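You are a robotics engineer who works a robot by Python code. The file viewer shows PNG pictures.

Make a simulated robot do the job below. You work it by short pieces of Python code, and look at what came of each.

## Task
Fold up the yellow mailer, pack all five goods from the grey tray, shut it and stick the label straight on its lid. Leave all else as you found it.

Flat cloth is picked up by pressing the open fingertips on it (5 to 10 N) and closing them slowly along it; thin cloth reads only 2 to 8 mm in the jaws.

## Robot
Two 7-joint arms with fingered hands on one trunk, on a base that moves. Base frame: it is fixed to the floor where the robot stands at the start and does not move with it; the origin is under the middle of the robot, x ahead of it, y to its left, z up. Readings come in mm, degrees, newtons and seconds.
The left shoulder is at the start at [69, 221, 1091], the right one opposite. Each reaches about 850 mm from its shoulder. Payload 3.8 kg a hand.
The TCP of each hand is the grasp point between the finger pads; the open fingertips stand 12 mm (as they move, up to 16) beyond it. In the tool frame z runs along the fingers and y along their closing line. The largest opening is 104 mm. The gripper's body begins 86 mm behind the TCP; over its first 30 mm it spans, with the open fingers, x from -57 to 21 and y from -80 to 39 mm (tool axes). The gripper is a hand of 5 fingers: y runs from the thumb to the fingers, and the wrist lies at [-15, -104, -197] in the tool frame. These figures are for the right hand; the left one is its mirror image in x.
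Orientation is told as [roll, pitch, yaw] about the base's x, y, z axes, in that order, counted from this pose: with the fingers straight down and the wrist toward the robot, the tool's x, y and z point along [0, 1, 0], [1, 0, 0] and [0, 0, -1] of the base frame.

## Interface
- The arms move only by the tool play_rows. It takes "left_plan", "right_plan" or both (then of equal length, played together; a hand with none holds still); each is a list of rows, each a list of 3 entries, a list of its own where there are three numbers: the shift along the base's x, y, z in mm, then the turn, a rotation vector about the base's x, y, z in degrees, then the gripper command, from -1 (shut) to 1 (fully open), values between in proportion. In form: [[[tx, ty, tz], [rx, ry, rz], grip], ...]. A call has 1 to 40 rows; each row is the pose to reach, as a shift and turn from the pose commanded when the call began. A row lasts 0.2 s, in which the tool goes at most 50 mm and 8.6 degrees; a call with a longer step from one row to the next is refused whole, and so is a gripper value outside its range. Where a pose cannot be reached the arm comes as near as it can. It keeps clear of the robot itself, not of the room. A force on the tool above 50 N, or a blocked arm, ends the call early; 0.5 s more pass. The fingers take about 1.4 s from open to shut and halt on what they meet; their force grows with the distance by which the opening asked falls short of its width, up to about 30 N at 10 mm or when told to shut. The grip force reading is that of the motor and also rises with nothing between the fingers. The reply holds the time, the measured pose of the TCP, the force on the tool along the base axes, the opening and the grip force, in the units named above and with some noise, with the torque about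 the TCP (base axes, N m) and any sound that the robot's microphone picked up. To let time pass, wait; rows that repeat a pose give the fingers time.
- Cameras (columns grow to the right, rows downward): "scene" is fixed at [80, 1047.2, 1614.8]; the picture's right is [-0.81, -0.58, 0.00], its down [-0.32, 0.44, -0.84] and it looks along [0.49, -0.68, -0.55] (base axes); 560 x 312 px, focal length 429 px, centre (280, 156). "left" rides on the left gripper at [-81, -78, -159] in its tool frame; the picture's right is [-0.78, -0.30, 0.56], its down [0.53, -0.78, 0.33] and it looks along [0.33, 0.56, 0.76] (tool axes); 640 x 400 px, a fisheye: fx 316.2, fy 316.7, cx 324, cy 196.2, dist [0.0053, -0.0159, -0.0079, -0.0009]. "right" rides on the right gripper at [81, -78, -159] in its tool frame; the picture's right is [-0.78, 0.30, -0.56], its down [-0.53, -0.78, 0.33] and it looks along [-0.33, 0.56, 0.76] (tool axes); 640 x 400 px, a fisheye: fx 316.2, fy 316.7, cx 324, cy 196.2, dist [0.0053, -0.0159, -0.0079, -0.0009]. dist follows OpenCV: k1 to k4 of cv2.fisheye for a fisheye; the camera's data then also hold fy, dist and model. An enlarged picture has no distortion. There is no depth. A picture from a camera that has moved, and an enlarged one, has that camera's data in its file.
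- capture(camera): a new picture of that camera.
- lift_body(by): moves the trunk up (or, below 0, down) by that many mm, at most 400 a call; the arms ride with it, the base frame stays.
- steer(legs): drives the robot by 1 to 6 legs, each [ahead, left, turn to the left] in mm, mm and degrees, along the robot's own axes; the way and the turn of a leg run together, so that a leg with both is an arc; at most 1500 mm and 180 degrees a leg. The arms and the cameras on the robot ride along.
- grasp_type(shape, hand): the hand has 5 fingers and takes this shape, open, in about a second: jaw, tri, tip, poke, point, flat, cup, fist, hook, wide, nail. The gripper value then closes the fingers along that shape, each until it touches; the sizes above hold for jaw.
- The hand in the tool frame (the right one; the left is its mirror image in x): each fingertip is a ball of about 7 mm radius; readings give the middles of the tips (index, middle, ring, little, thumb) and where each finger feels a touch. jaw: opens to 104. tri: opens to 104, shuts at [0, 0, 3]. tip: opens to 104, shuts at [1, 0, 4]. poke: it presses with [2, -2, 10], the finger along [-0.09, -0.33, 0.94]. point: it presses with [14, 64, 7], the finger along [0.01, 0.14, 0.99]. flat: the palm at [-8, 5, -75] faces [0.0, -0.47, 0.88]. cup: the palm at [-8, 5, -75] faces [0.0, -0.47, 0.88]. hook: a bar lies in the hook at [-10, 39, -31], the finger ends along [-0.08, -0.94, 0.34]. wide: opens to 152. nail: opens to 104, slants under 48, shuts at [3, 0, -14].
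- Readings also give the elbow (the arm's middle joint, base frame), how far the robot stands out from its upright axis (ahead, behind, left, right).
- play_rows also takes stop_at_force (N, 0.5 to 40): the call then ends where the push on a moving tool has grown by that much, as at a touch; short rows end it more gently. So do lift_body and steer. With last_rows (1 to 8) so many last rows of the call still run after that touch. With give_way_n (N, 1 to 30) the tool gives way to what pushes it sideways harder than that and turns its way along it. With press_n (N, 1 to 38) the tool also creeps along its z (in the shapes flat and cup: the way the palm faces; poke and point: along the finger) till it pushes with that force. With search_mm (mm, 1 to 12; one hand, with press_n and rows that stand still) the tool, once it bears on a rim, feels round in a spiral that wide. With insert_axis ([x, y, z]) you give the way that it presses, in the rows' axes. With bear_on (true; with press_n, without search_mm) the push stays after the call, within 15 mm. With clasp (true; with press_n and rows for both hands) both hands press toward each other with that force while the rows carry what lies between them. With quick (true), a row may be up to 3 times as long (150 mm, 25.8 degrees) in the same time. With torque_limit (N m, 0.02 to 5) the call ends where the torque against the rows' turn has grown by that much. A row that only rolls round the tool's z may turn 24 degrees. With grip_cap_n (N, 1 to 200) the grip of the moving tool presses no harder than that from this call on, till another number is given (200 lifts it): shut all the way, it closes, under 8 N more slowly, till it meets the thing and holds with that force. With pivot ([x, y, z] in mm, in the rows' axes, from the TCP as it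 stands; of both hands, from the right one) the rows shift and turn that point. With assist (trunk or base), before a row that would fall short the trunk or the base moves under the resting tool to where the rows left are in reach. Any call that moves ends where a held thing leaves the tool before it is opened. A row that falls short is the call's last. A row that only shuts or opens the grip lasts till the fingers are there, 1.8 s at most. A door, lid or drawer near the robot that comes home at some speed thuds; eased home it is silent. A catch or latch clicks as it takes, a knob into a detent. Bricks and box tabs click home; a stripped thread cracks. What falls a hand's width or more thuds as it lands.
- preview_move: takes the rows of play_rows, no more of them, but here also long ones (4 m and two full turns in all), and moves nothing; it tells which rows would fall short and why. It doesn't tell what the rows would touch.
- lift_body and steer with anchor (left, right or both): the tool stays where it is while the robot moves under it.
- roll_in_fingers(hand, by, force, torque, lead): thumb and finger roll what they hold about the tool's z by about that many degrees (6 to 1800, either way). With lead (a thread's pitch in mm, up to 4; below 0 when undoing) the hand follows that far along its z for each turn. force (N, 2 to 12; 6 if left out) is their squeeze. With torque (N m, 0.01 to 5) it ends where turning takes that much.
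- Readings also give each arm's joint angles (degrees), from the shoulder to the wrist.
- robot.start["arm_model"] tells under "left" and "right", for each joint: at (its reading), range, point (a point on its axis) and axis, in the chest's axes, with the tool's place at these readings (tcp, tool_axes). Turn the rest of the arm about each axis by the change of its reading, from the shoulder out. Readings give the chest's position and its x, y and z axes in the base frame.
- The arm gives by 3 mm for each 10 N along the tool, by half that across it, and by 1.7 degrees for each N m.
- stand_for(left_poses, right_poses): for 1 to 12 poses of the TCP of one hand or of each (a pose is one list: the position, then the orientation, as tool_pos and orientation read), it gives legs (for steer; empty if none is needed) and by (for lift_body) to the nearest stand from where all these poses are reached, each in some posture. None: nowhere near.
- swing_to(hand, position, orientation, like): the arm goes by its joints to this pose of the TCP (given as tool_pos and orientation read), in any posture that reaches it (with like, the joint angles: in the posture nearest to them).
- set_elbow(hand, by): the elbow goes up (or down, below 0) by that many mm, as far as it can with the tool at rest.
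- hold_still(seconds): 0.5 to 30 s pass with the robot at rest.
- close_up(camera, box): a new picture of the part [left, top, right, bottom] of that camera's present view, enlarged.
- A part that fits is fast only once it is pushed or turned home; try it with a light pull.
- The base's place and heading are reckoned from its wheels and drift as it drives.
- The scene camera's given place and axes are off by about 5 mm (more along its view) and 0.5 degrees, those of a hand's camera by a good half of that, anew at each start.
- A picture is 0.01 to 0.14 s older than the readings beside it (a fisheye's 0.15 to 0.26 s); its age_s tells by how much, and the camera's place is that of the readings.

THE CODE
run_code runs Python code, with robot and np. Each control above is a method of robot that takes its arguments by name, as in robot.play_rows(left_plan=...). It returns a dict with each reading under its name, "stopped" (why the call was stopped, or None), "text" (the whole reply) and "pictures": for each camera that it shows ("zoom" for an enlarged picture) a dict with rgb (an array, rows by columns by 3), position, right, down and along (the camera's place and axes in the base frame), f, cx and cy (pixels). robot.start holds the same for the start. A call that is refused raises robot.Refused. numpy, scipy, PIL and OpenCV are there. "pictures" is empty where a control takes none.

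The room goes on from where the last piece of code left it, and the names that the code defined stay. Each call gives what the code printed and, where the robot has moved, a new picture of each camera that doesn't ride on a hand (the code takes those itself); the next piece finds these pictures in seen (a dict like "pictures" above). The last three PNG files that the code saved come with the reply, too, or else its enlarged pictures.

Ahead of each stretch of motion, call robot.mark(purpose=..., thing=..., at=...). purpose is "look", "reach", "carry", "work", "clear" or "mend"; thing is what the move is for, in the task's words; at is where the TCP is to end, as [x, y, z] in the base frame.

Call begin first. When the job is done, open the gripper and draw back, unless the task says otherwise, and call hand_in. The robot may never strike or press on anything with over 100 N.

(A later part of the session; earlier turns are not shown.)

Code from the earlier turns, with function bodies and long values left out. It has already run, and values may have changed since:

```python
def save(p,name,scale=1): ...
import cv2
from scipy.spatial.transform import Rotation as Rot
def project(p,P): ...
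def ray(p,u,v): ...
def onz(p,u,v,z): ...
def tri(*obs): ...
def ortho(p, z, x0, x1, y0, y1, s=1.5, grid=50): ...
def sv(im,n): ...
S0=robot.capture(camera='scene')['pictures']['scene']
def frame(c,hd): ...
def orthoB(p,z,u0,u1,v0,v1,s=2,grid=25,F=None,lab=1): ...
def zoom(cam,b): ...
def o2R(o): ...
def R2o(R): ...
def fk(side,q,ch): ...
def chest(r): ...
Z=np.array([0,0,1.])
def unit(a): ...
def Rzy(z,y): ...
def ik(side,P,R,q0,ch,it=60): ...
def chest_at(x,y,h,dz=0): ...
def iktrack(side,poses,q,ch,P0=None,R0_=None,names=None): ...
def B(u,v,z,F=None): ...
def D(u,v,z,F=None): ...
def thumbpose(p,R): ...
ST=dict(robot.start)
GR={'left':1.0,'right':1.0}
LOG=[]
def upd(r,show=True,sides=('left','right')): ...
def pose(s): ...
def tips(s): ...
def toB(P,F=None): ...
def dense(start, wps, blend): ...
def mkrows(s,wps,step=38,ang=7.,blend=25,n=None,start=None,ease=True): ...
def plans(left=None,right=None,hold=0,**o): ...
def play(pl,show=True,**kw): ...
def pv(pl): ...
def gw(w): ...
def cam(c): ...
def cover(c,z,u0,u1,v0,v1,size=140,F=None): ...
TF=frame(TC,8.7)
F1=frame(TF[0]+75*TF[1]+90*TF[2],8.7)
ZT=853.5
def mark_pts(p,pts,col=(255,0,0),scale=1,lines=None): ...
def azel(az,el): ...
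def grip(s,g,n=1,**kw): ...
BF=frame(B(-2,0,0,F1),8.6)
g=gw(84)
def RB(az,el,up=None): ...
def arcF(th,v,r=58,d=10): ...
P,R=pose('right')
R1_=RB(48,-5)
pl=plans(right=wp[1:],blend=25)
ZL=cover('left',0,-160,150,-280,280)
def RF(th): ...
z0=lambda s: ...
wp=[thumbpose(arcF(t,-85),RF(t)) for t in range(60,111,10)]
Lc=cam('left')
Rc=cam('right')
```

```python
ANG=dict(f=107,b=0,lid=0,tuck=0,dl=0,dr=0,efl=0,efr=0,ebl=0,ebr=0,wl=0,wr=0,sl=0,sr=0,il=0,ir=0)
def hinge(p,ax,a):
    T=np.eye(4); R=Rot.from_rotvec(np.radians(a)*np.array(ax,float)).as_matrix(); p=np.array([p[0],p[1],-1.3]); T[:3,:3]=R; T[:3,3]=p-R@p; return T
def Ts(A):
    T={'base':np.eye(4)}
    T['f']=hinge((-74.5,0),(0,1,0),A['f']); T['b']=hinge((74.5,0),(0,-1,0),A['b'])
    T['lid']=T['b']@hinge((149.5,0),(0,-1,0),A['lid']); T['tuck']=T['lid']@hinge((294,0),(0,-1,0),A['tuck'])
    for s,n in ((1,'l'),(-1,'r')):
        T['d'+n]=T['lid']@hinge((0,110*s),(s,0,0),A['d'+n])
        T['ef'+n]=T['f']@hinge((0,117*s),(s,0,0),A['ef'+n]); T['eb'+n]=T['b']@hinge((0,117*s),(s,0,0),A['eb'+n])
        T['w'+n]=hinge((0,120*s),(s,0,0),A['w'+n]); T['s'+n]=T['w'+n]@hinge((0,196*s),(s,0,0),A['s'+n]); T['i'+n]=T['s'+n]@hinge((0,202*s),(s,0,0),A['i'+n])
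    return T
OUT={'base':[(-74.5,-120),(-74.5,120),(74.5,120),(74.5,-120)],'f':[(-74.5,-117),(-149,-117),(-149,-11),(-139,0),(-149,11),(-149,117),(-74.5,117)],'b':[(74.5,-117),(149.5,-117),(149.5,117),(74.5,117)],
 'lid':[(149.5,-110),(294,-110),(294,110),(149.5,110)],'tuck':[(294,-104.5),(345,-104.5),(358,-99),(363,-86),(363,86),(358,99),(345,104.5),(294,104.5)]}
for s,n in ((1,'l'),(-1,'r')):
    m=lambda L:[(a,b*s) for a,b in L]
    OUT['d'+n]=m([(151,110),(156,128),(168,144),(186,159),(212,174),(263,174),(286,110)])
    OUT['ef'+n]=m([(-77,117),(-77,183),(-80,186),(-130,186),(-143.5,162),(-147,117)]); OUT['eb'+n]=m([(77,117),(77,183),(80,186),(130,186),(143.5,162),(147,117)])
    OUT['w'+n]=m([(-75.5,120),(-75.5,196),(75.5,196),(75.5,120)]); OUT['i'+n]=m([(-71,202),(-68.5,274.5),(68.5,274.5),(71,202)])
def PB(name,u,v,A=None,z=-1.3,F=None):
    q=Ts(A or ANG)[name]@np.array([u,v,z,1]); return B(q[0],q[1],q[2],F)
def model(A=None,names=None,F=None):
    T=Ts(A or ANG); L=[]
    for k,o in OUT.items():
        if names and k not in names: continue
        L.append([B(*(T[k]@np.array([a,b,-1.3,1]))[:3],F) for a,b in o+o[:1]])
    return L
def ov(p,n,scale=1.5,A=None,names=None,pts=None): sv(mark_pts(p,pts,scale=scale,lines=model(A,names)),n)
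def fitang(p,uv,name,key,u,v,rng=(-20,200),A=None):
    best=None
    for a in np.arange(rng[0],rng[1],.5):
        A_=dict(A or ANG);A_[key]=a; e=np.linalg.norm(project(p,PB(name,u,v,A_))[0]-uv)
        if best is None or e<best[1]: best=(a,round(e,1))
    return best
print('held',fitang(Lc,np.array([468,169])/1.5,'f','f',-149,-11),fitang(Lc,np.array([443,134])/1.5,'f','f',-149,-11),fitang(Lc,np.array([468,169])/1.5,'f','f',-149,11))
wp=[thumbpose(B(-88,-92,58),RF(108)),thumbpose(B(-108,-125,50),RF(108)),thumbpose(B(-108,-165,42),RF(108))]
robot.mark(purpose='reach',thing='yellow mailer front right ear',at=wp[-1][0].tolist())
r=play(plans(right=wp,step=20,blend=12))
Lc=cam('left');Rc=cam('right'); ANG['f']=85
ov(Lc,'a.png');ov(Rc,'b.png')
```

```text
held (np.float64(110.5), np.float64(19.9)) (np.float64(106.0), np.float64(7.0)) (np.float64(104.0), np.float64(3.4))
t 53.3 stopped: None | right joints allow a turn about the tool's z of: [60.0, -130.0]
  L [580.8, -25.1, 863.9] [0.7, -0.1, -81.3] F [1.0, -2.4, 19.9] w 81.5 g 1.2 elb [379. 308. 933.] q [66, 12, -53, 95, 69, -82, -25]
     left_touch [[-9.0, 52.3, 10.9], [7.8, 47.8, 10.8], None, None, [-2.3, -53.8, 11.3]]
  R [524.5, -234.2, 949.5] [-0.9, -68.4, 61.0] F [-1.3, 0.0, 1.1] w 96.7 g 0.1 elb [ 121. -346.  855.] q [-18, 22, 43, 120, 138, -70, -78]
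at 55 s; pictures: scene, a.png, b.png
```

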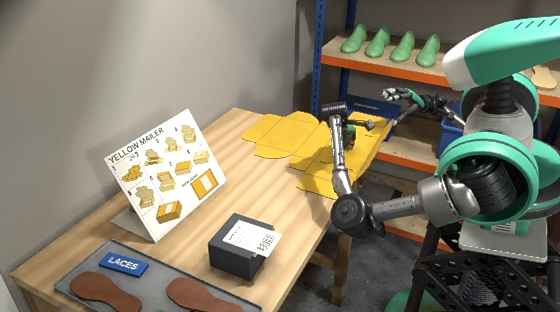

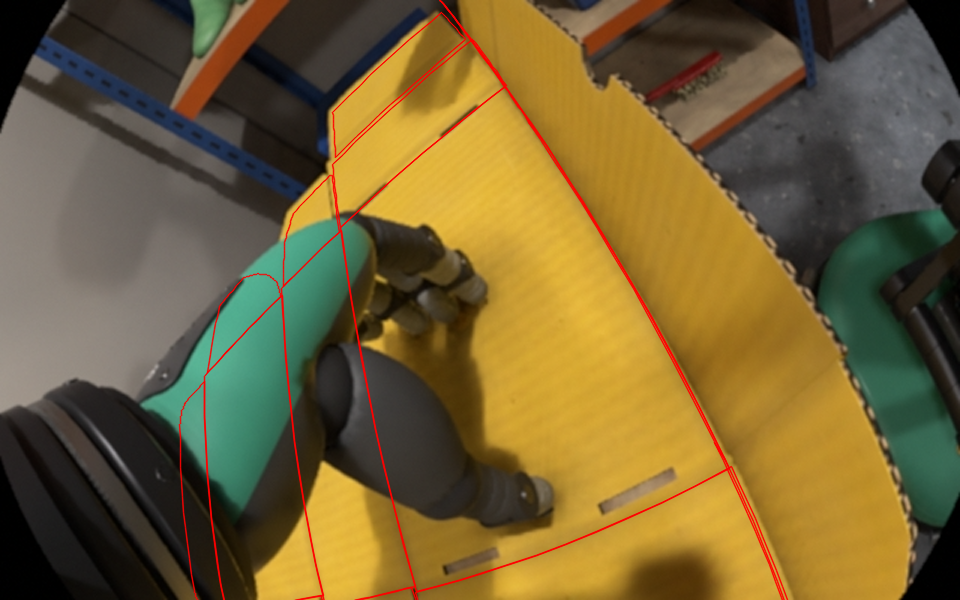

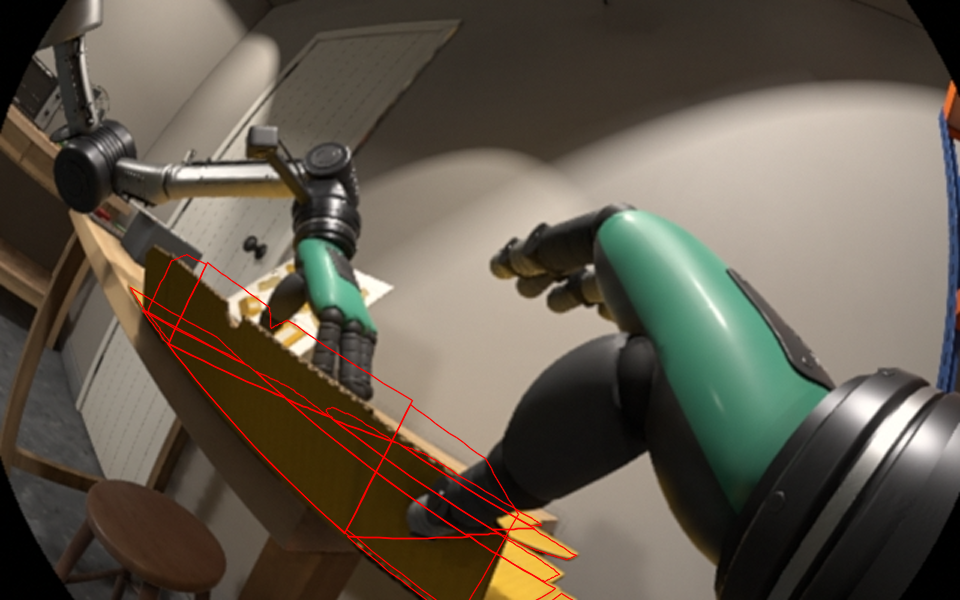

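```python
print(fitang(Lc,np.array([612,77])/1.5,'f','f',-149,11),fitang(Rc,np.array([243,317])/1.5,'f','f',-149,-11))
ANG['f']=62
z=zoom('right',[240,270,400,400]); ov(z,'a.png',1.5,names=['f','efr','base'])
z=zoom('left',[280,0,480,160]); ov(z,'b.png',1.5,names=['f','efr','base'])
print(LOG[-1])
```

```text
(np.float64(61.5), np.float64(5.9)) (np.float64(59.5), np.float64(2.9))
time_s: 53.3
left_tool_pos: [580.8, -25.1, 863.9]
left_orientation: [0.7, -0.1, -81.3]
left_wrist_force: [1.0, -2.4, 19.9]
left_still pressing with: 20
left_wrist_torque: [0.19, 0.02, 0.1]
left_width: 81.5
left_grasp_force: 1.2
left_shape: jaw
left_fingertips: [[-5.5, 48.3, 3.8], [11.6, 47.8, 2.6], [27.0, 49.8, 0.1], [41.4, 48.8, -15.2], [-0.7, -48.7, 2.8]]
left_touch: [[-9.0, 52.3, 10.9], [7.8, 47.8, 10.8], -, -, [-2.3, -53.8, 11.3]]
left_joint angles: [65.5, 11.8, -52.9, 94.8, 68.7, -82.2, -25.3]
left_elbow: [378.7, 308.4, 932.6]
right_tool_pos: [524.5, -234.2, 949.5]
right_orientation: [-0.9, -68.4, 61.0]
right_wrist_force: [-1.3, 0.0, 1.1]
right_wrist_torque: [0.01, -0.01, 0.0]
right_width: 96.7
right_grasp_force: 0.1
right_shape: jaw
right_fingertips: [[6.2, 57.5, 3.8], [-10.2, 58.8, 4.3], [-27.8, 58.5, 0.3], [-42.6, 56.9, -18.1], [-0.3, -59.3, 1.5]]
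right_joint angles: [-17.7, 22.4, 42.7, 120.3, 137.8, -69.8, -77.8]
right_elbow: [121.2, -346.2, 854.7]
right joints allow a turn about the tool's z of: [60.0, -130.0]
trunk travel left (down, up): [-175.0, 281.0]
robot x, y, heading: [108.0, 7.4, 8.8]
stands out: [523.0, 378.0, 328.0, 539.0]
chest position: [136.9, 12.7, 1099.3]
chest axes: [[0.9678, 0.1473, -0.204], [-0.1505, 0.9886, 0.0001], [0.2017, 0.0306, 0.979]]
at 58 s; pictures: a.png, b.png
```

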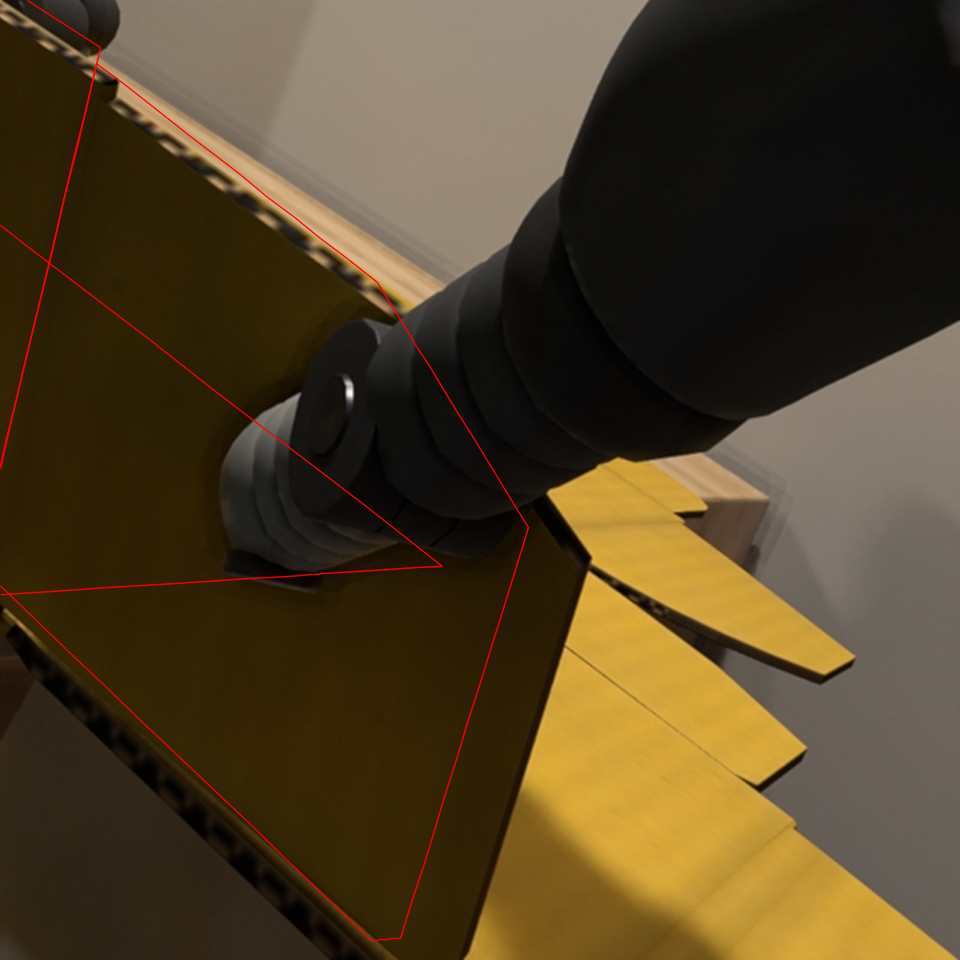

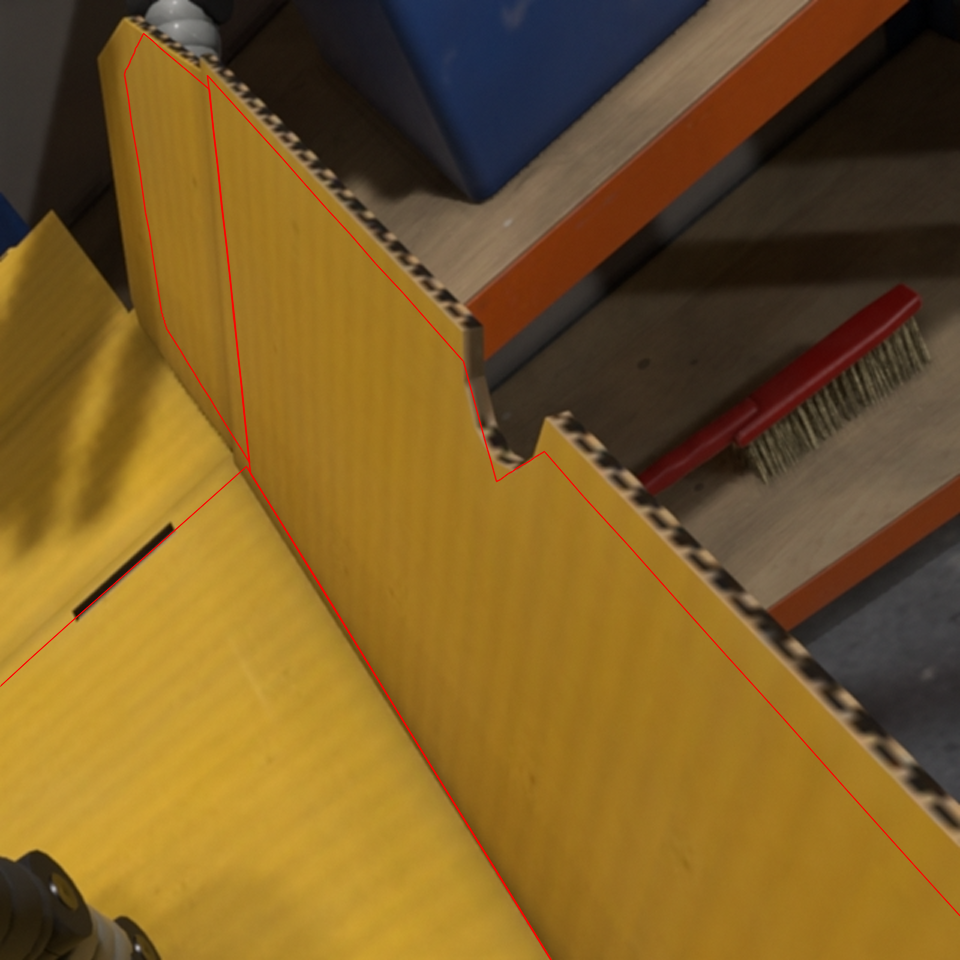

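```python
Rr=RF(108)
wp=[thumbpose(B(-116,-130,42),Rr),thumbpose(arcF(60,-95,55),Rr)]+[thumbpose(arcF(t,-90,55),Rr) for t in (75,90,105,117,127,137)]
robot.mark(purpose='work',thing='yellow mailer front wall',at=wp[-1][0].tolist())
r=play(plans(right=wp,step=15,blend=8,hold=2)); print(toB(tips('right'))[4])
Lc=cam('left'); ANG['f']=132; ov(Lc,'a.png',names=['f','efr','efl','base'])
```

```text
t 61.2 stopped: None | right joints allow a turn about the tool's z of: [50.0, -150.0]
  L [580.8, -25.0, 863.9] [0.7, -0.1, -81.2] F [1.7, -1.7, 19.9] w 81.5 g 1.3 elb [379. 308. 933.] q [65, 12, -53, 95, 69, -82, -25]
     left_mean force [2.51, -2.17, 18.93]
     left_touch [[-14.3, 41.3, -40.4], [7.4, 47.9, 10.6], None, None, [-3.0, -53.2, 11.1]]
  R [576.0, -149.3, 953.9] [1.6, -67.9, 59.1] F [-4.8, -0.4, 2.5] w 92.8 g 0.0 elb [ 165. -347.  843.] q [-9, 26, 26, 123, 128, -55, -75]
     right_mean force [-4.32, -0.79, 1.78]
     right_touch [None, None, None, None, [-5.0, -59.5, 8.9]]
[-42.3 -86.6  48.6]
at 62 s; pictures: scene, a.png
```

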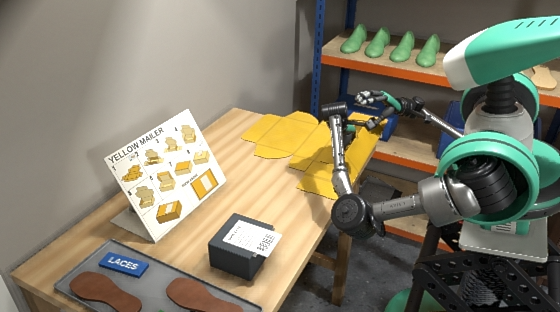

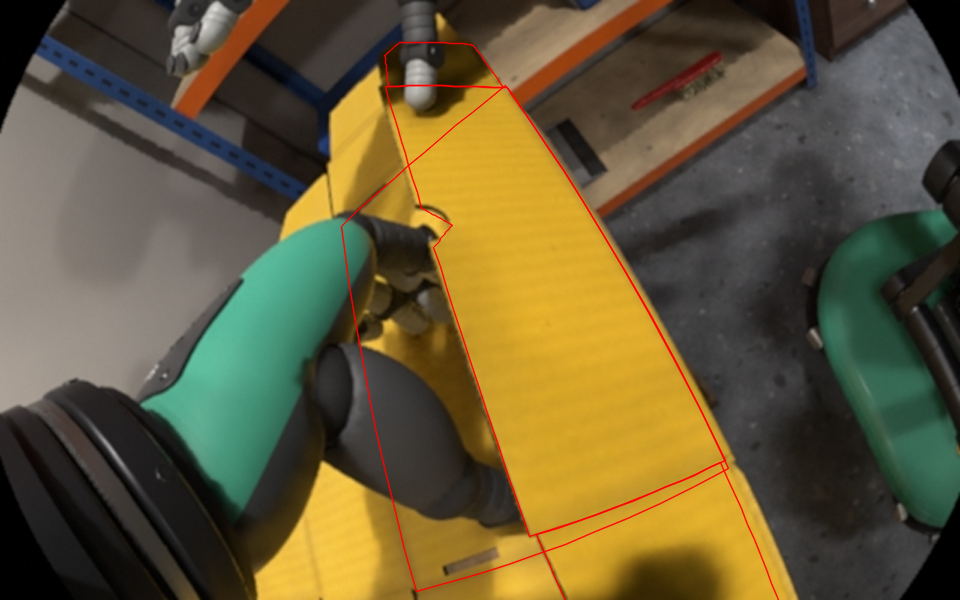

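```python
wp=[thumbpose(arcF(t,-90-(122-t)*.3,56),Rr) for t in (122,105,90)]+[thumbpose(B(-100,-130,50),Rr),thumbpose(B(-100,-167,42),Rr)]
robot.mark(purpose='reach',thing='yellow mailer front right ear',at=wp[-1][0].tolist())
r=play(plans(right=wp,step=22,blend=12))
Lc=cam('left');Rc=cam('right'); ANG['f']=85
ov(Lc,'a.png',names=['f','efr','efl','base']);ov(Rc,'b.png',names=['f','efr','efl','base'])
```

```text
t 64.6 stopped: None | right joints allow a turn about the tool's z of: [60.0, -130.0]
  L [580.9, -25.0, 863.9] [0.7, -0.1, -81.3] F [0.3, -2.0, 19.5] w 81.4 g 0.6 elb [381. 311. 933.] q [66, 12, -53, 95, 69, -82, -25]
     left_touch [[-9.0, 51.3, 10.8], [8.1, 48.5, 11.4], None, None, [-3.0, -53.5, 11.8]]
  R [532.4, -236.5, 950.2] [-1.0, -68.3, 61.7] F [-0.4, -0.8, -0.4] w 96.3 g 0.1 elb [ 134. -350.  850.] q [-16, 23, 42, 119, 137, -70, -77]
at 66 s; pictures: scene, a.png, b.png
```

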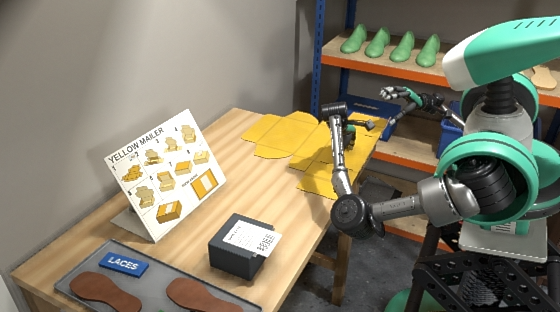

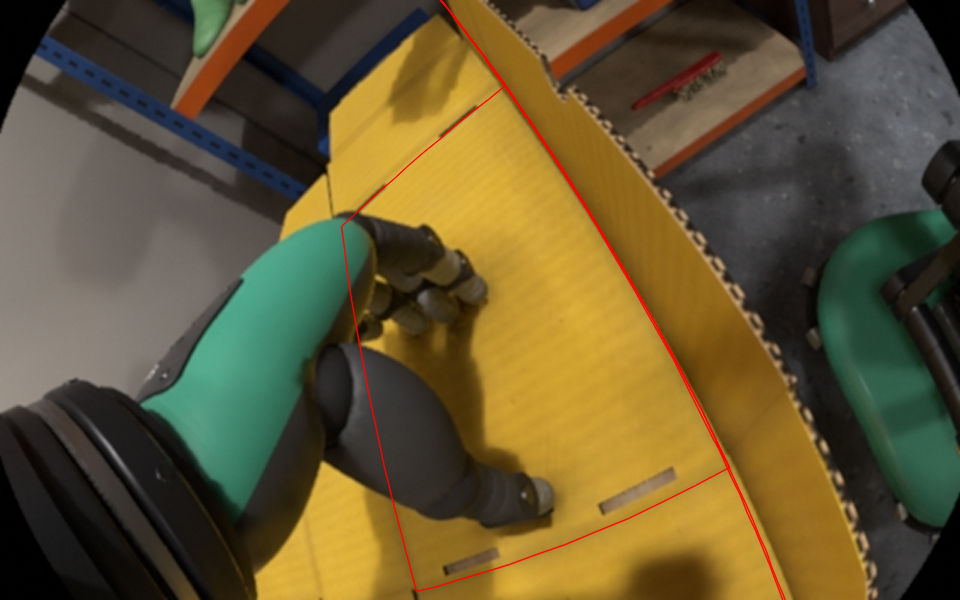

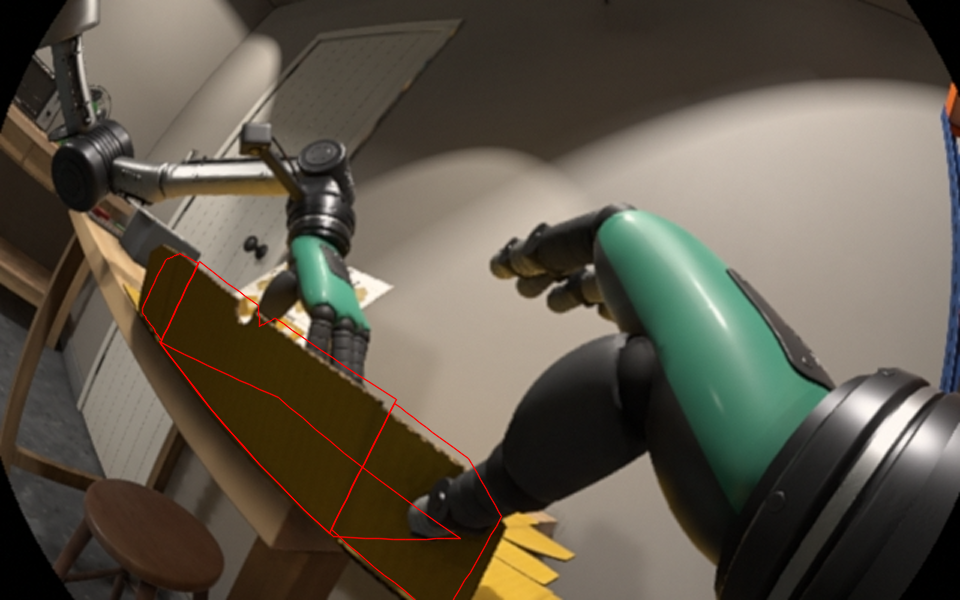

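```python
print(fitang(Lc,np.array([572,89])/1.5,'f','f',-149,11))
ANG['f']=72
def handS(s,w=104):
    k=(104-w)/104; h=w/2+7
    L=lambda a,b:np.array(a,float)+(np.array(b,float)-np.array(a,float))*k
    ch={'th':[[0,-h,2.5,7.5],L([0,-60,-20,10],[0,-22,-14,10]),L([0,-54,-58,12],[-2,-42,-50,12]),[-5,-45,-95,16]],
        'i':[[6,h,4,7.5],L([8,57,-14,8.5],[7,19,-10,8.5]),L([10,52,-33,10],[10,31,-27,10]),[12,28,-70,11]],
        'm':[[-11,h,4,7.5],L([-10,63,-14,8.5],[-10,22,-8,8.5]),L([-9,60,-36,10],[-9,37,-25,10]),[-7,30,-72,11]],
        'r':[[-28,h,0,7.5],L([-28,62,-18,8.5],[-27,23,-12,8.5]),L([-27,57,-40,10],[-27,35,-30,10]),[-26,27,-75,11]],
        'l':[[-43,h,-17,7.5],L([-44,48,-50,9],[-44,28,-38,9]),[-45,18,-80,11]],
        'p1':[[8,15,-83,14],[6,-35,-110,16]],'p2':[[-16,15,-85,14],[-16,-35,-110,18]],'p3':[[-42,10,-88,14],[-38,-35,-112,16]],
        'fl':[[-15,-58,-132,33],[-15,-75,-158,36]],'wr':[[-15,-104,-197,46]],'cam':[[20,-78,-160,10],[60,-80,-165,10]],'cam2':[[81,-80,-168,22]]}
    S=[];N=[]
    for n,c in ch.items():
        c=[np.array(x,float) for x in c]; S.append(c[0]);N.append(n+'0')
        for j,(a,b) in enumerate(zip(c,c[1:])):
            m=int(np.ceil(np.linalg.norm(b[:3]-a[:3])/10))
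            for t in np.arange(1,m+1)/m: S.append(a+(b-a)*t);N.append(n+str(j+1))
    S=np.array(S)
    if s=='left': S[:,0]*=-1
    return S,N
def handW(s,P,R,w=104):
    S,N=handS(s,w); return P+S[:,:3]@R.T,S[:,3],N
def drawhand(im,p,s,scale,P=None,R=None,w=None):
    if P is None: P,R=pose(s); w=ST[s+'_width']
    X,r,N=handW(s,P,R,w); uv=project(p,X)*scale
    for (u,v),x,rr in zip(uv,X,r):
        if abs(u)<4000: cv2.circle(im,(int(u),int(v)),int(scale*p['f']*rr/np.linalg.norm(x-p['position'])),(0,255,255),1)
    return im
def segdist(Q,poly):
    d=np.full(len(Q),1e9)
    for a,b in zip(poly,np.roll(poly,-1,0)):
        t=np.clip((Q-a)@(b-a)/((b-a)@(b-a)),0,1); d=np.minimum(d,np.linalg.norm(Q-a-t[:,None]*(b-a),axis=1))
    ins=np.array([cv2.pointPolygonTest(poly.astype(np.float32),(float(x),float(y)),False)>=0 for x,y in Q]); d[ins]=0
    return d
def clear(s,P,R,w=104,A=None,other=True,lim=6,F=None):
    X,r,N=handW(s,P,R,w); c,U,V=F or BF
    Xb=np.stack([(X-c)@U,(X-c)@V,X[:,2]-ZT,np.ones(len(X))],1); out=[]
    for k,T in Ts(A or ANG).items():
        if k not in OUT: continue
        Q=Xb@np.linalg.inv(T).T; d=np.hypot(segdist(Q[:,:2],np.array(OUT[k],float)),Q[:,2]+1.3)-r-1.3
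        i=d.argmin()
        if d[i]<lim: out.append('%s:%s %.0f'%(k,N[i],d[i]))
    tu=(X-TF[0])@TF[1]; tv=(X-TF[0])@TF[2]
    d=np.sqrt(np.maximum(0,-tu)**2+np.maximum(0,-tv)**2+np.maximum(0,np.maximum(X[:,2]-851,821-X[:,2]))**2)-r; i=d.argmin()
    if d[i]<lim: out.append('TABLE:%s %.0f'%(N[i],d[i]))
    if other is not False:
        o='left' if s=='right' else 'right'
        Y,r2,N2=handW(o,*pose(o),ST[o+'_width']) if other is True else handW(o,*other)
        d=np.linalg.norm(X[:,None]-Y[None],axis=2)-r[:,None]-r2[None]; i,j=np.unravel_index(d.argmin(),d.shape)
        if d[i,j]<30: out.append('HAND:%s-%s %.0f'%(N[i],N2[j],d[i,j]))
    return out
def checkplan(s,rows,A=None,every=1,**k):
    P0,R0_=pose(s)
    for i,(t,rv,g) in enumerate(rows):
        if i%every: continue
        o=clear(s,P0+t,Rot.from_rotvec(rv,degrees=True).as_matrix()@R0_,(g+1)*52,A,**k)
        if o: print(' row',i,o)
sv(drawhand(mark_pts(Rc,None,scale=2),Rc,'left',2),'a.png'); sv(drawhand(mark_pts(Rc,None,scale=2),Rc,'right',2),'b.png')
sv(drawhand(mark_pts(seen['scene'],None,scale=3),seen['scene'],'right',3),'c.png')
```

```text
(np.float64(72.0), np.float64(5.9))
at 66 s; pictures: a.png, b.png, c.png
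```

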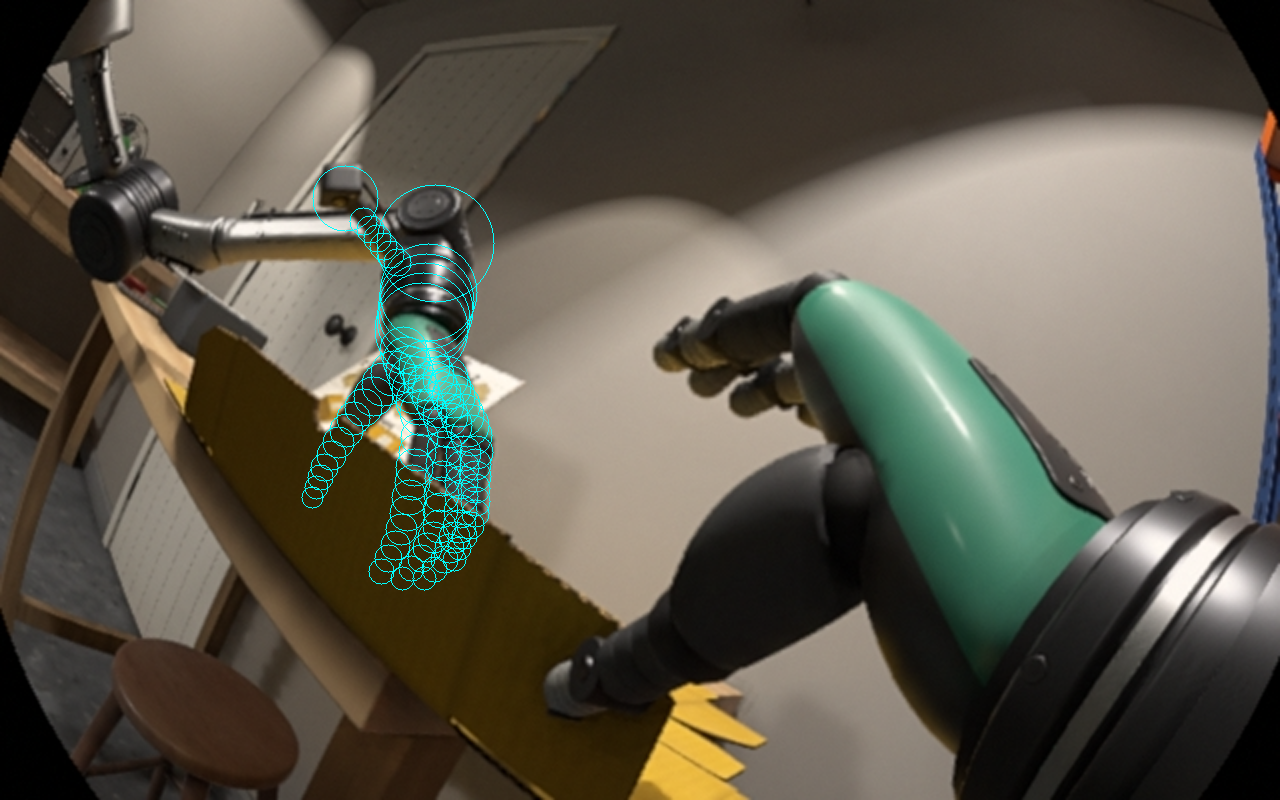

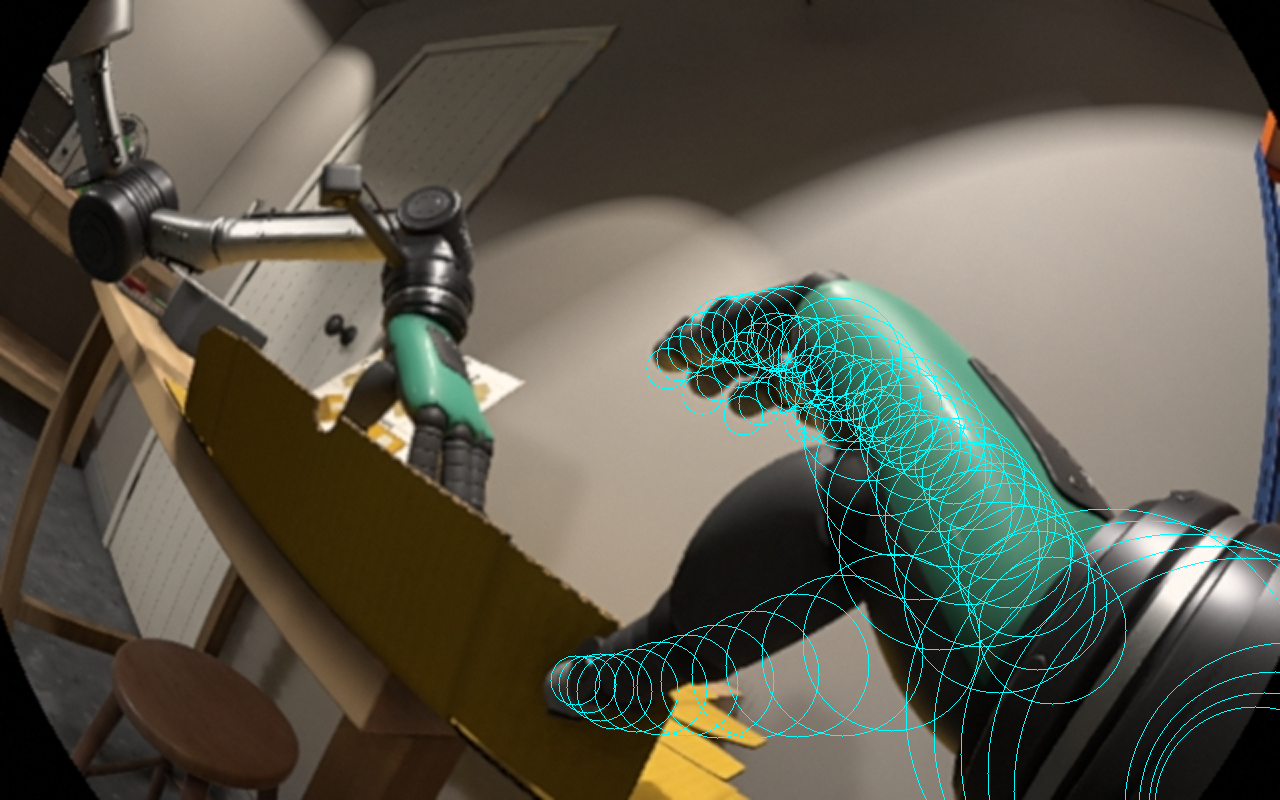

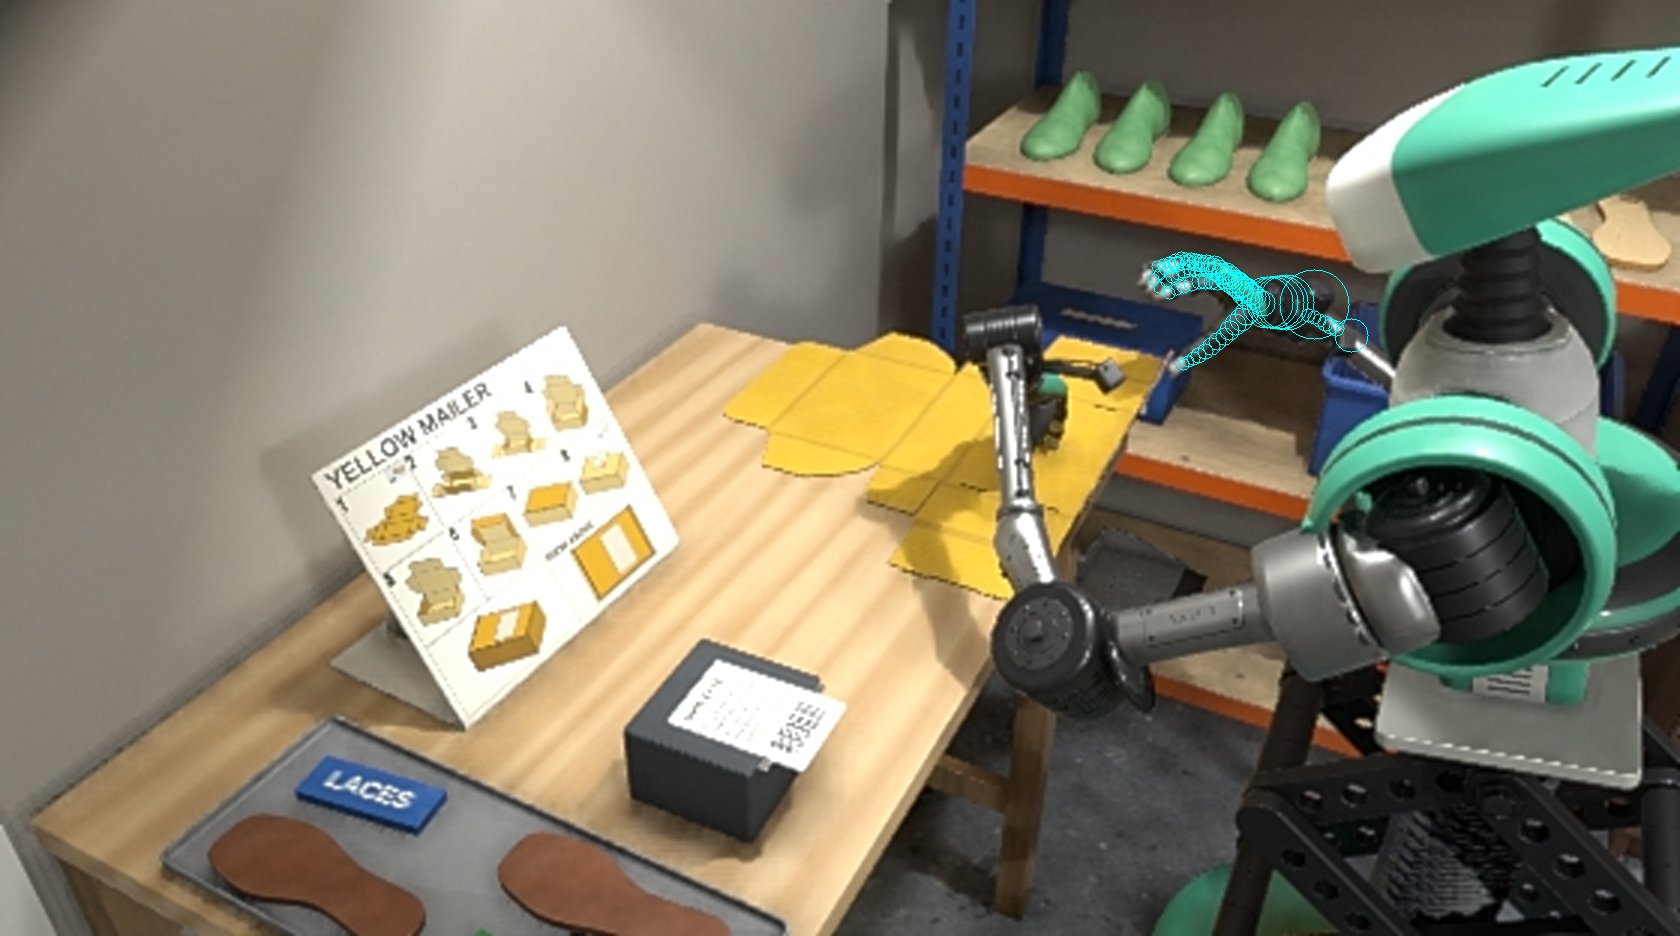

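```python
P,R=pose('right')
def onx(u,v,x):
    o,d=ray(Rc,u/2,v/2); o=R.T@(o-P); d=R.T@d; return np.round(o+d*(x-o[0])/d[0])
print([onx(575,685,0),onx(612,668,0),onx(690,620,0),onx(760,560,0),onx(835,510,0)],[onx(668,355,6),onx(690,340,8),onx(738,325,10),onx(835,310,12)])
import inspect
def handS(s,w=104):
    k=(104-w)/104; h=w/2+7
    L=lambda a,b:np.array(a,float)+(np.array(b,float)-np.array(a,float))*k
    ch={'th':[[0,-h,2.5,7.5],L([0,-59,-18,10],[0,-21,-13,10]),L([0,-48,-50,12],[0,-30,-45,12]),[0,-28,-85,16]],
        'i':[[6,h,4,7.5],L([8,58,-13,8.5],[7,19,-8,8.5]),L([10,53,-33,10],[10,30,-25,10]),[12,30,-70,11]],
        'm':[[-11,h,4,7.5],L([-10,63,-14,8.5],[-10,22,-8,8.5]),L([-9,60,-36,10],[-9,37,-25,10]),[-7,31,-72,11]],
        'r':[[-28,h,0,7.5],L([-28,62,-18,8.5],[-27,23,-12,8.5]),L([-27,57,-40,10],[-27,35,-30,10]),[-26,28,-75,11]],
        'l':[[-43,h,-17,7.5],L([-44,48,-50,9],[-44,28,-38,9]),[-45,19,-80,11]],
        'p1':[[9,17,-84,14],[6,-33,-112,16]],'p2':[[-16,17,-86,14],[-16,-33,-112,18]],'p3':[[-43,11,-88,14],[-40,-35,-112,16]],
        'fl':[[-15,-58,-132,33],[-15,-75,-158,36]],'wr':[[-15,-104,-197,46]],'cam':[[20,-78,-160,10],[60,-80,-165,10]],'cam2':[[84,-84,-170,20]]}
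    S=[];N=[]
    for n,c in ch.items():
        c=[np.array(x,float) for x in c]; S.append(c[0]);N.append(n+'0')
        for j,(a,b) in enumerate(zip(c,c[1:])):
            m=int(np.ceil(np.linalg.norm(b[:3]-a[:3])/10))
            for t in np.arange(1,m+1)/m: S.append(a+(b-a)*t);N.append(n+str(j+1))
    S=np.array(S)
    if s=='left': S[:,0]*=-1
    return S,N
def RR(az,el,roll,s='right'):
    # roll 0: fingers above the thumb; + : toward the little finger's side
    R=RB(az,el); return R@Rot.from_euler('z',roll if s=='right' else -roll,degrees=True).as_matrix()
def arcB(th,v,r=70,d=10):
    t=np.radians(th); return B(74.5+r*np.cos(t)+d*np.sin(t),v,r*np.sin(t)-d*np.cos(t))
Rb=RR(88,-20,122); print(toB(Rb.T+B(0,0,0)))
wp=[thumbpose(B(-100,-212,70),RR(58,-24,12)),thumbpose(B(20,-215,85),RR(72,-25,62)),thumbpose(B(140,-195,60),RR(86,-22,112)),thumbpose(B(162,-180,5),Rb),thumbpose(B(156,-150,-18),Rb),thumbpose(B(146,-104,-30),Rb)]
pl=plans(right=wp,blend=25); pv(pl); checkplan('right',pl['right_plan'])
q=iktrack('right',wp,ST['right_joint angles'],chest(ST))
for th in (0,15,30,45,60,75,90,100):
    Rt=RR(88+4*min(th/60,1),-20+8*min(th/45,1),122-25*min(th/70,1)); A=dict(ANG,b=th)
    print(th,clear('right',*thumbpose(arcB(th,-103,70-th*.06),Rt),A=A))
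```

```text
[array([  0., -57.,   2.]), array([  0., -51., -15.]), array([  0., -38., -42.]), array([  0., -26., -61.]), array([  0., -18., -80.])] [array([ 6., 63.,  7.]), array([  8.,  60., -10.]), array([ 10.,  48., -41.]), array([ 12.,  27., -83.])]
[[ 0.5  0.3  0.8]
 [ 0.8 -0.2 -0.5]
 [ 0.   0.9 -0.3]]
rows 20 every row is in reach
right fingertips at the last pose, as now bent (base frame): [[859.0, -159.0, 770.0], [852.0, -164.0, 756.0], [844.0, -173.0, 743.0], [837.0, -197.0, 739.0], [756.0, -153.0, 824.0]]
 row 0 ['efr:th0 -2']
 row 17 ['ebr:th1 6']
 row 18 ['ebr:th2 5']
 row 19 ['ebr:th2 6']
0 q [-15.  33.  47. 112. 141. -70. -63.] err 0 0 elb [ 149. -390.  874.] wr [ 453. -484.  961.]
1 q [  1.  65.  17.  93. 144. -45. -24.] err 0 0 elb [ 254. -466.  973.] wr [ 582. -470.  991.]
2 q [ 65.  55. -42.  54. 117. -61.  24.] err 0 0 elb [ 402. -400.  997.] wr [ 730. -431.  991.]
3 q [ 70.  43. -46.  35. 114. -65.  23.] err 0 0 elb [ 438. -353.  989.] wr [ 757. -414.  937.]
4 q [ 64.  45. -46.  45. 115. -59.  27.] err 0 0 elb [ 423. -361.  972.] wr [ 747. -385.  914.]
5 q [ 59.  47. -47.  57. 113. -52.  34.] err 0 0 elb [ 407. -372.  960.] wr [ 730. -341.  902.]
0 ['b:th1 -6', 'lid:th1 -2', 'dr:th2 -2', 'ebr:th2 -11', 'TABLE:th0 5']
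15 ['b:th1 -6', 'lid:th1 -2', 'dr:th2 -3', 'ebr:th2 -9']
30 ['b:th1 -4', 'lid:th1 -1', 'dr:th2 -3', 'ebr:th1 -7']
45 ['b:th1 -3', 'lid:th1 0', 'dr:th1 -1', 'ebr:th1 -5']
60 ['b:th1 -2', 'lid:th1 1', 'dr:th1 0', 'ebr:th1 -3']
75 ['b:th1 -1', 'lid:th1 2', 'dr:th1 1', 'ebr:th1 -2']
90 ['b:th1 -0', 'lid:th1 3', 'dr:th1 3', 'ebr:th1 -1']
100 ['b:th1 1', 'lid:th1 4', 'dr:th1 4', 'ebr:th1 0']
at 68 s; pictures: scene
```

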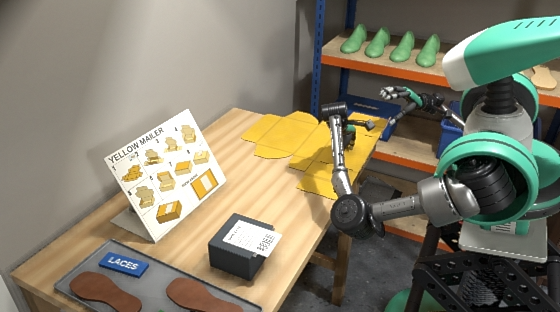

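```python
_hs=handS
def handS(s,w=104):
    S,N=_hs(s,w); k=(104-w)/104
    for i,n in enumerate(N):
        if n.startswith('th'): S[i,1]+=np.interp(-S[i,2],[-2,18,50,85],[1,6,12,9])*(1-.7*k)
    return S,N
print([np.round(onz(S0,*uv,963)) for uv in [(330,53),(400,66),(500,87)]])
wp=[thumbpose(B(-102,-205,68),RR(57,-24,12)),thumbpose(B(20,-205,85),RR(72,-25,62)),thumbpose(B(135,-195,60),RR(86,-22,112)),thumbpose(B(158,-180,5),Rb),thumbpose(B(152,-150,-20),Rb),thumbpose(B(138,-105,-26),Rb)]
pl=plans(right=wp,blend=25); checkplan('right',pl['right_plan'])
robot.mark(purpose='reach',thing='yellow mailer back wall',at=wp[-1][0].tolist())
r=play(pl); print(toB(tips('right')))
Lc=cam('left');Rc=cam('right'); ov(Rc,'a.png',names=['b','ebr','dr','lid'])
```

```text
[array([ 965., -559.,  963.]), array([ 655., -593.,  963.]), array([ 274., -611.,  963.])]
 row 0 ['efr:th0 -1']
t 73.6 stopped: None | right joints allow a turn about the tool's z of: [60.0, -50.0]
  L [581.0, -25.0, 863.9] [0.7, -0.2, -81.3] F [1.7, -2.0, 20.0] w 81.5 g 0.0 elb [381. 311. 933.] q [65, 12, -53, 95, 69, -82, -25]
     left_touch [[-8.4, 52.6, 10.5], [8.2, 48.1, 10.3], None, None, [-4.0, -54.5, 10.2]]
  R [799.4, -160.5, 798.7] [66.4, 29.8, -5.2] F [0.3, -0.1, -0.2] w 96.3 g 0.0 elb [ 403. -373.  951.] q [56, 47, -41, 60, 108, -54, 36]
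     right_touch [None, None, None, None, [7.7, -54.4, -54.6]]
[[ 240.9 -123.8  -79.8]
 [ 233.2 -128.2  -93.6]
 [ 223.4 -136.9 -106.1]
 [ 213.6 -157.9 -110.7]
 [ 139.4 -103.2  -27.3]]
at 75 s; pictures: scene, a.png
```

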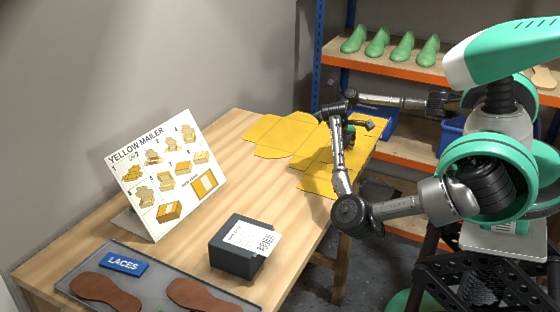

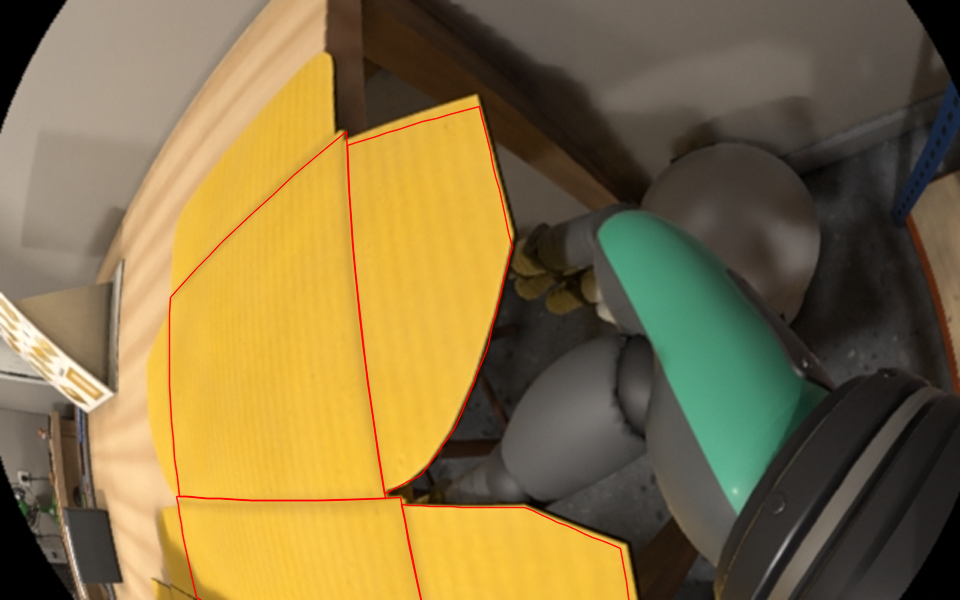

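```python
def RBk(th): return RR(88+4*min(th/60,1),-20+6*min(th/45,1),122-22*min(th/70,1))
wp=[thumbpose(arcB(t,-103,65-t*.04),RBk(t)) for t in range(0,101,10)]
pl=plans(right=wp,step=12,blend=4,hold=1)
robot.mark(purpose='work',thing='yellow mailer back wall',at=wp[-1][0].tolist())
r=play(pl); print(toB(tips('right'))[4],toB(tips('left'))[[0,4]])
Lc=cam('left');Rc=cam('right'); ANG['b']=95; ov(Rc,'a.png'); ov(Lc,'b.png')
```

```text
t 78.7 stopped: None | right joints allow a turn about the tool's z of: [110.0, -70.0]
  L [578.6, -25.7, 864.5] [0.7, -0.1, -81.6] F [-0.4, -3.8, 19.5] w 81.6 g 0.5 elb [379. 310. 934.] q [66, 12, -53, 95, 69, -82, -26]
     left_touch [[-10.0, 51.9, 10.9], [8.3, 49.0, 11.1], None, None, [-3.4, -55.1, 9.7]]
  R [742.3, -158.3, 908.7] [76.3, 9.9, 8.1] F [3.3, 1.1, 0.4] w 101.9 g 0.1 elb [ 348. -421.  955.] q [40, 57, -24, 81, 125, -52, 18]
     right_touch [None, None, None, None, [-2.9, -68.0, 6.5]]
[  74.4 -102.8   68.2] [[-14.7   0.8   7.2]
 [ -8.8  98.1   7.4]]
at 79 s; pictures: scene, a.png, b.png
```

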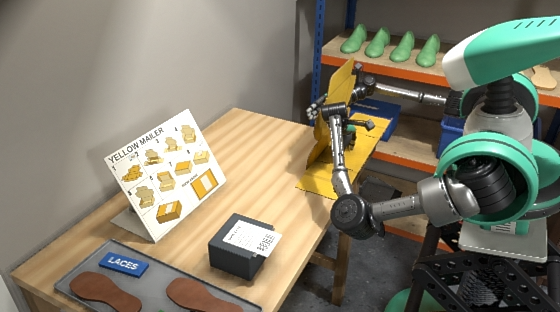

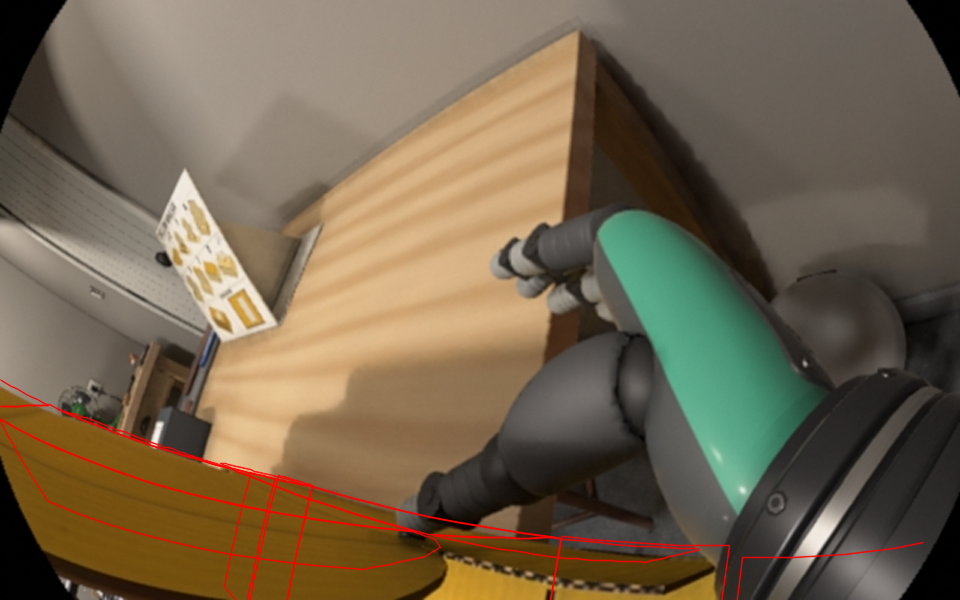

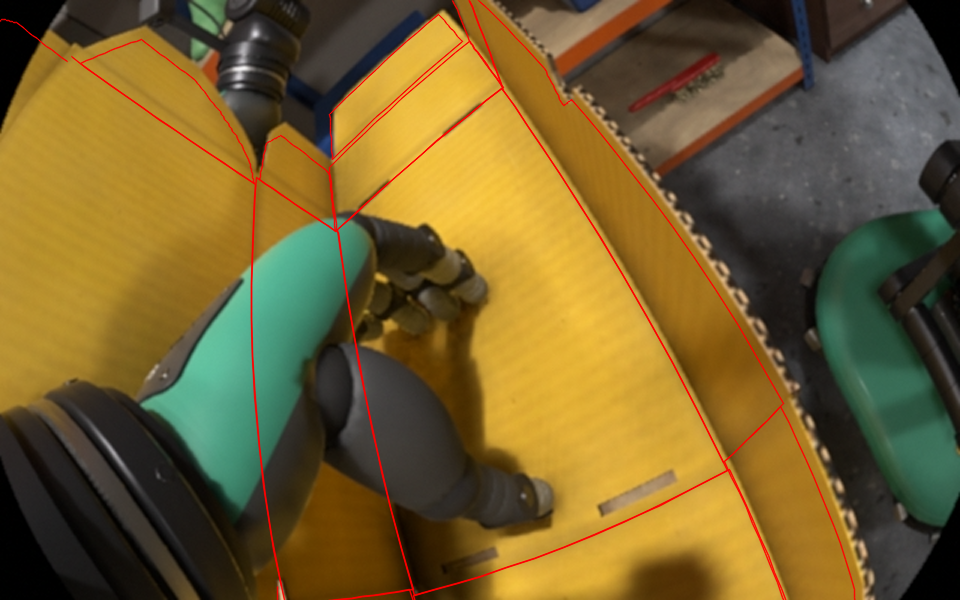

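```python
wp=[thumbpose(arcB(88,-102,72),RR(91,-14,96)),thumbpose(arcB(70,-101,92,14),RR(90,-15,88)),thumbpose(arcB(52,-100,115,16),RR(90,-15,80)),thumbpose(arcB(40,-98,132,14),RR(89,-15,76))]
pl=plans(right=wp,step=20,blend=10); pv(pl)
robot.mark(purpose='work',thing='yellow mailer back wall',at=wp[-1][0].tolist())
r=play(pl)
Lc=cam('left');Rc=cam('right'); ANG['b']=50; ov(Rc,'a.png'); ov(Lc,'b.png')
```

```text
rows 7 every row is in reach
right fingertips at the last pose, as now bent (base frame): [[900.0, -118.0, 958.0], [906.0, -120.0, 942.0], [911.0, -127.0, 927.0], [916.0, -150.0, 918.0], [789.0, -142.0, 929.0]]
t 80.7 stopped: None | right joints allow a turn about the tool's z of: [80.0, -10.0]
  L [578.6, -25.6, 864.5] [0.8, -0.1, -81.6] F [-0.4, -2.8, 20.3] w 81.6 g 0.4 elb [376. 309. 933.] q [66, 12, -53, 95, 69, -82, -26]
     left_touch [[-10.0, 53.4, 10.8], [8.5, 49.0, 11.0], None, None, [-3.3, -54.4, 9.4]]
  R [847.8, -133.0, 939.9] [74.4, -13.5, 11.6] F [0.7, 0.2, -1.0] w 97.3 g 0.0 elb [ 452. -309.  964.] q [66, 32, -22, 40, 121, -65, -16]
     right_touch [None, None, None, None, [21.7, -36.2, -82.5]]
at 82 s; pictures: scene, a.png, b.png
```

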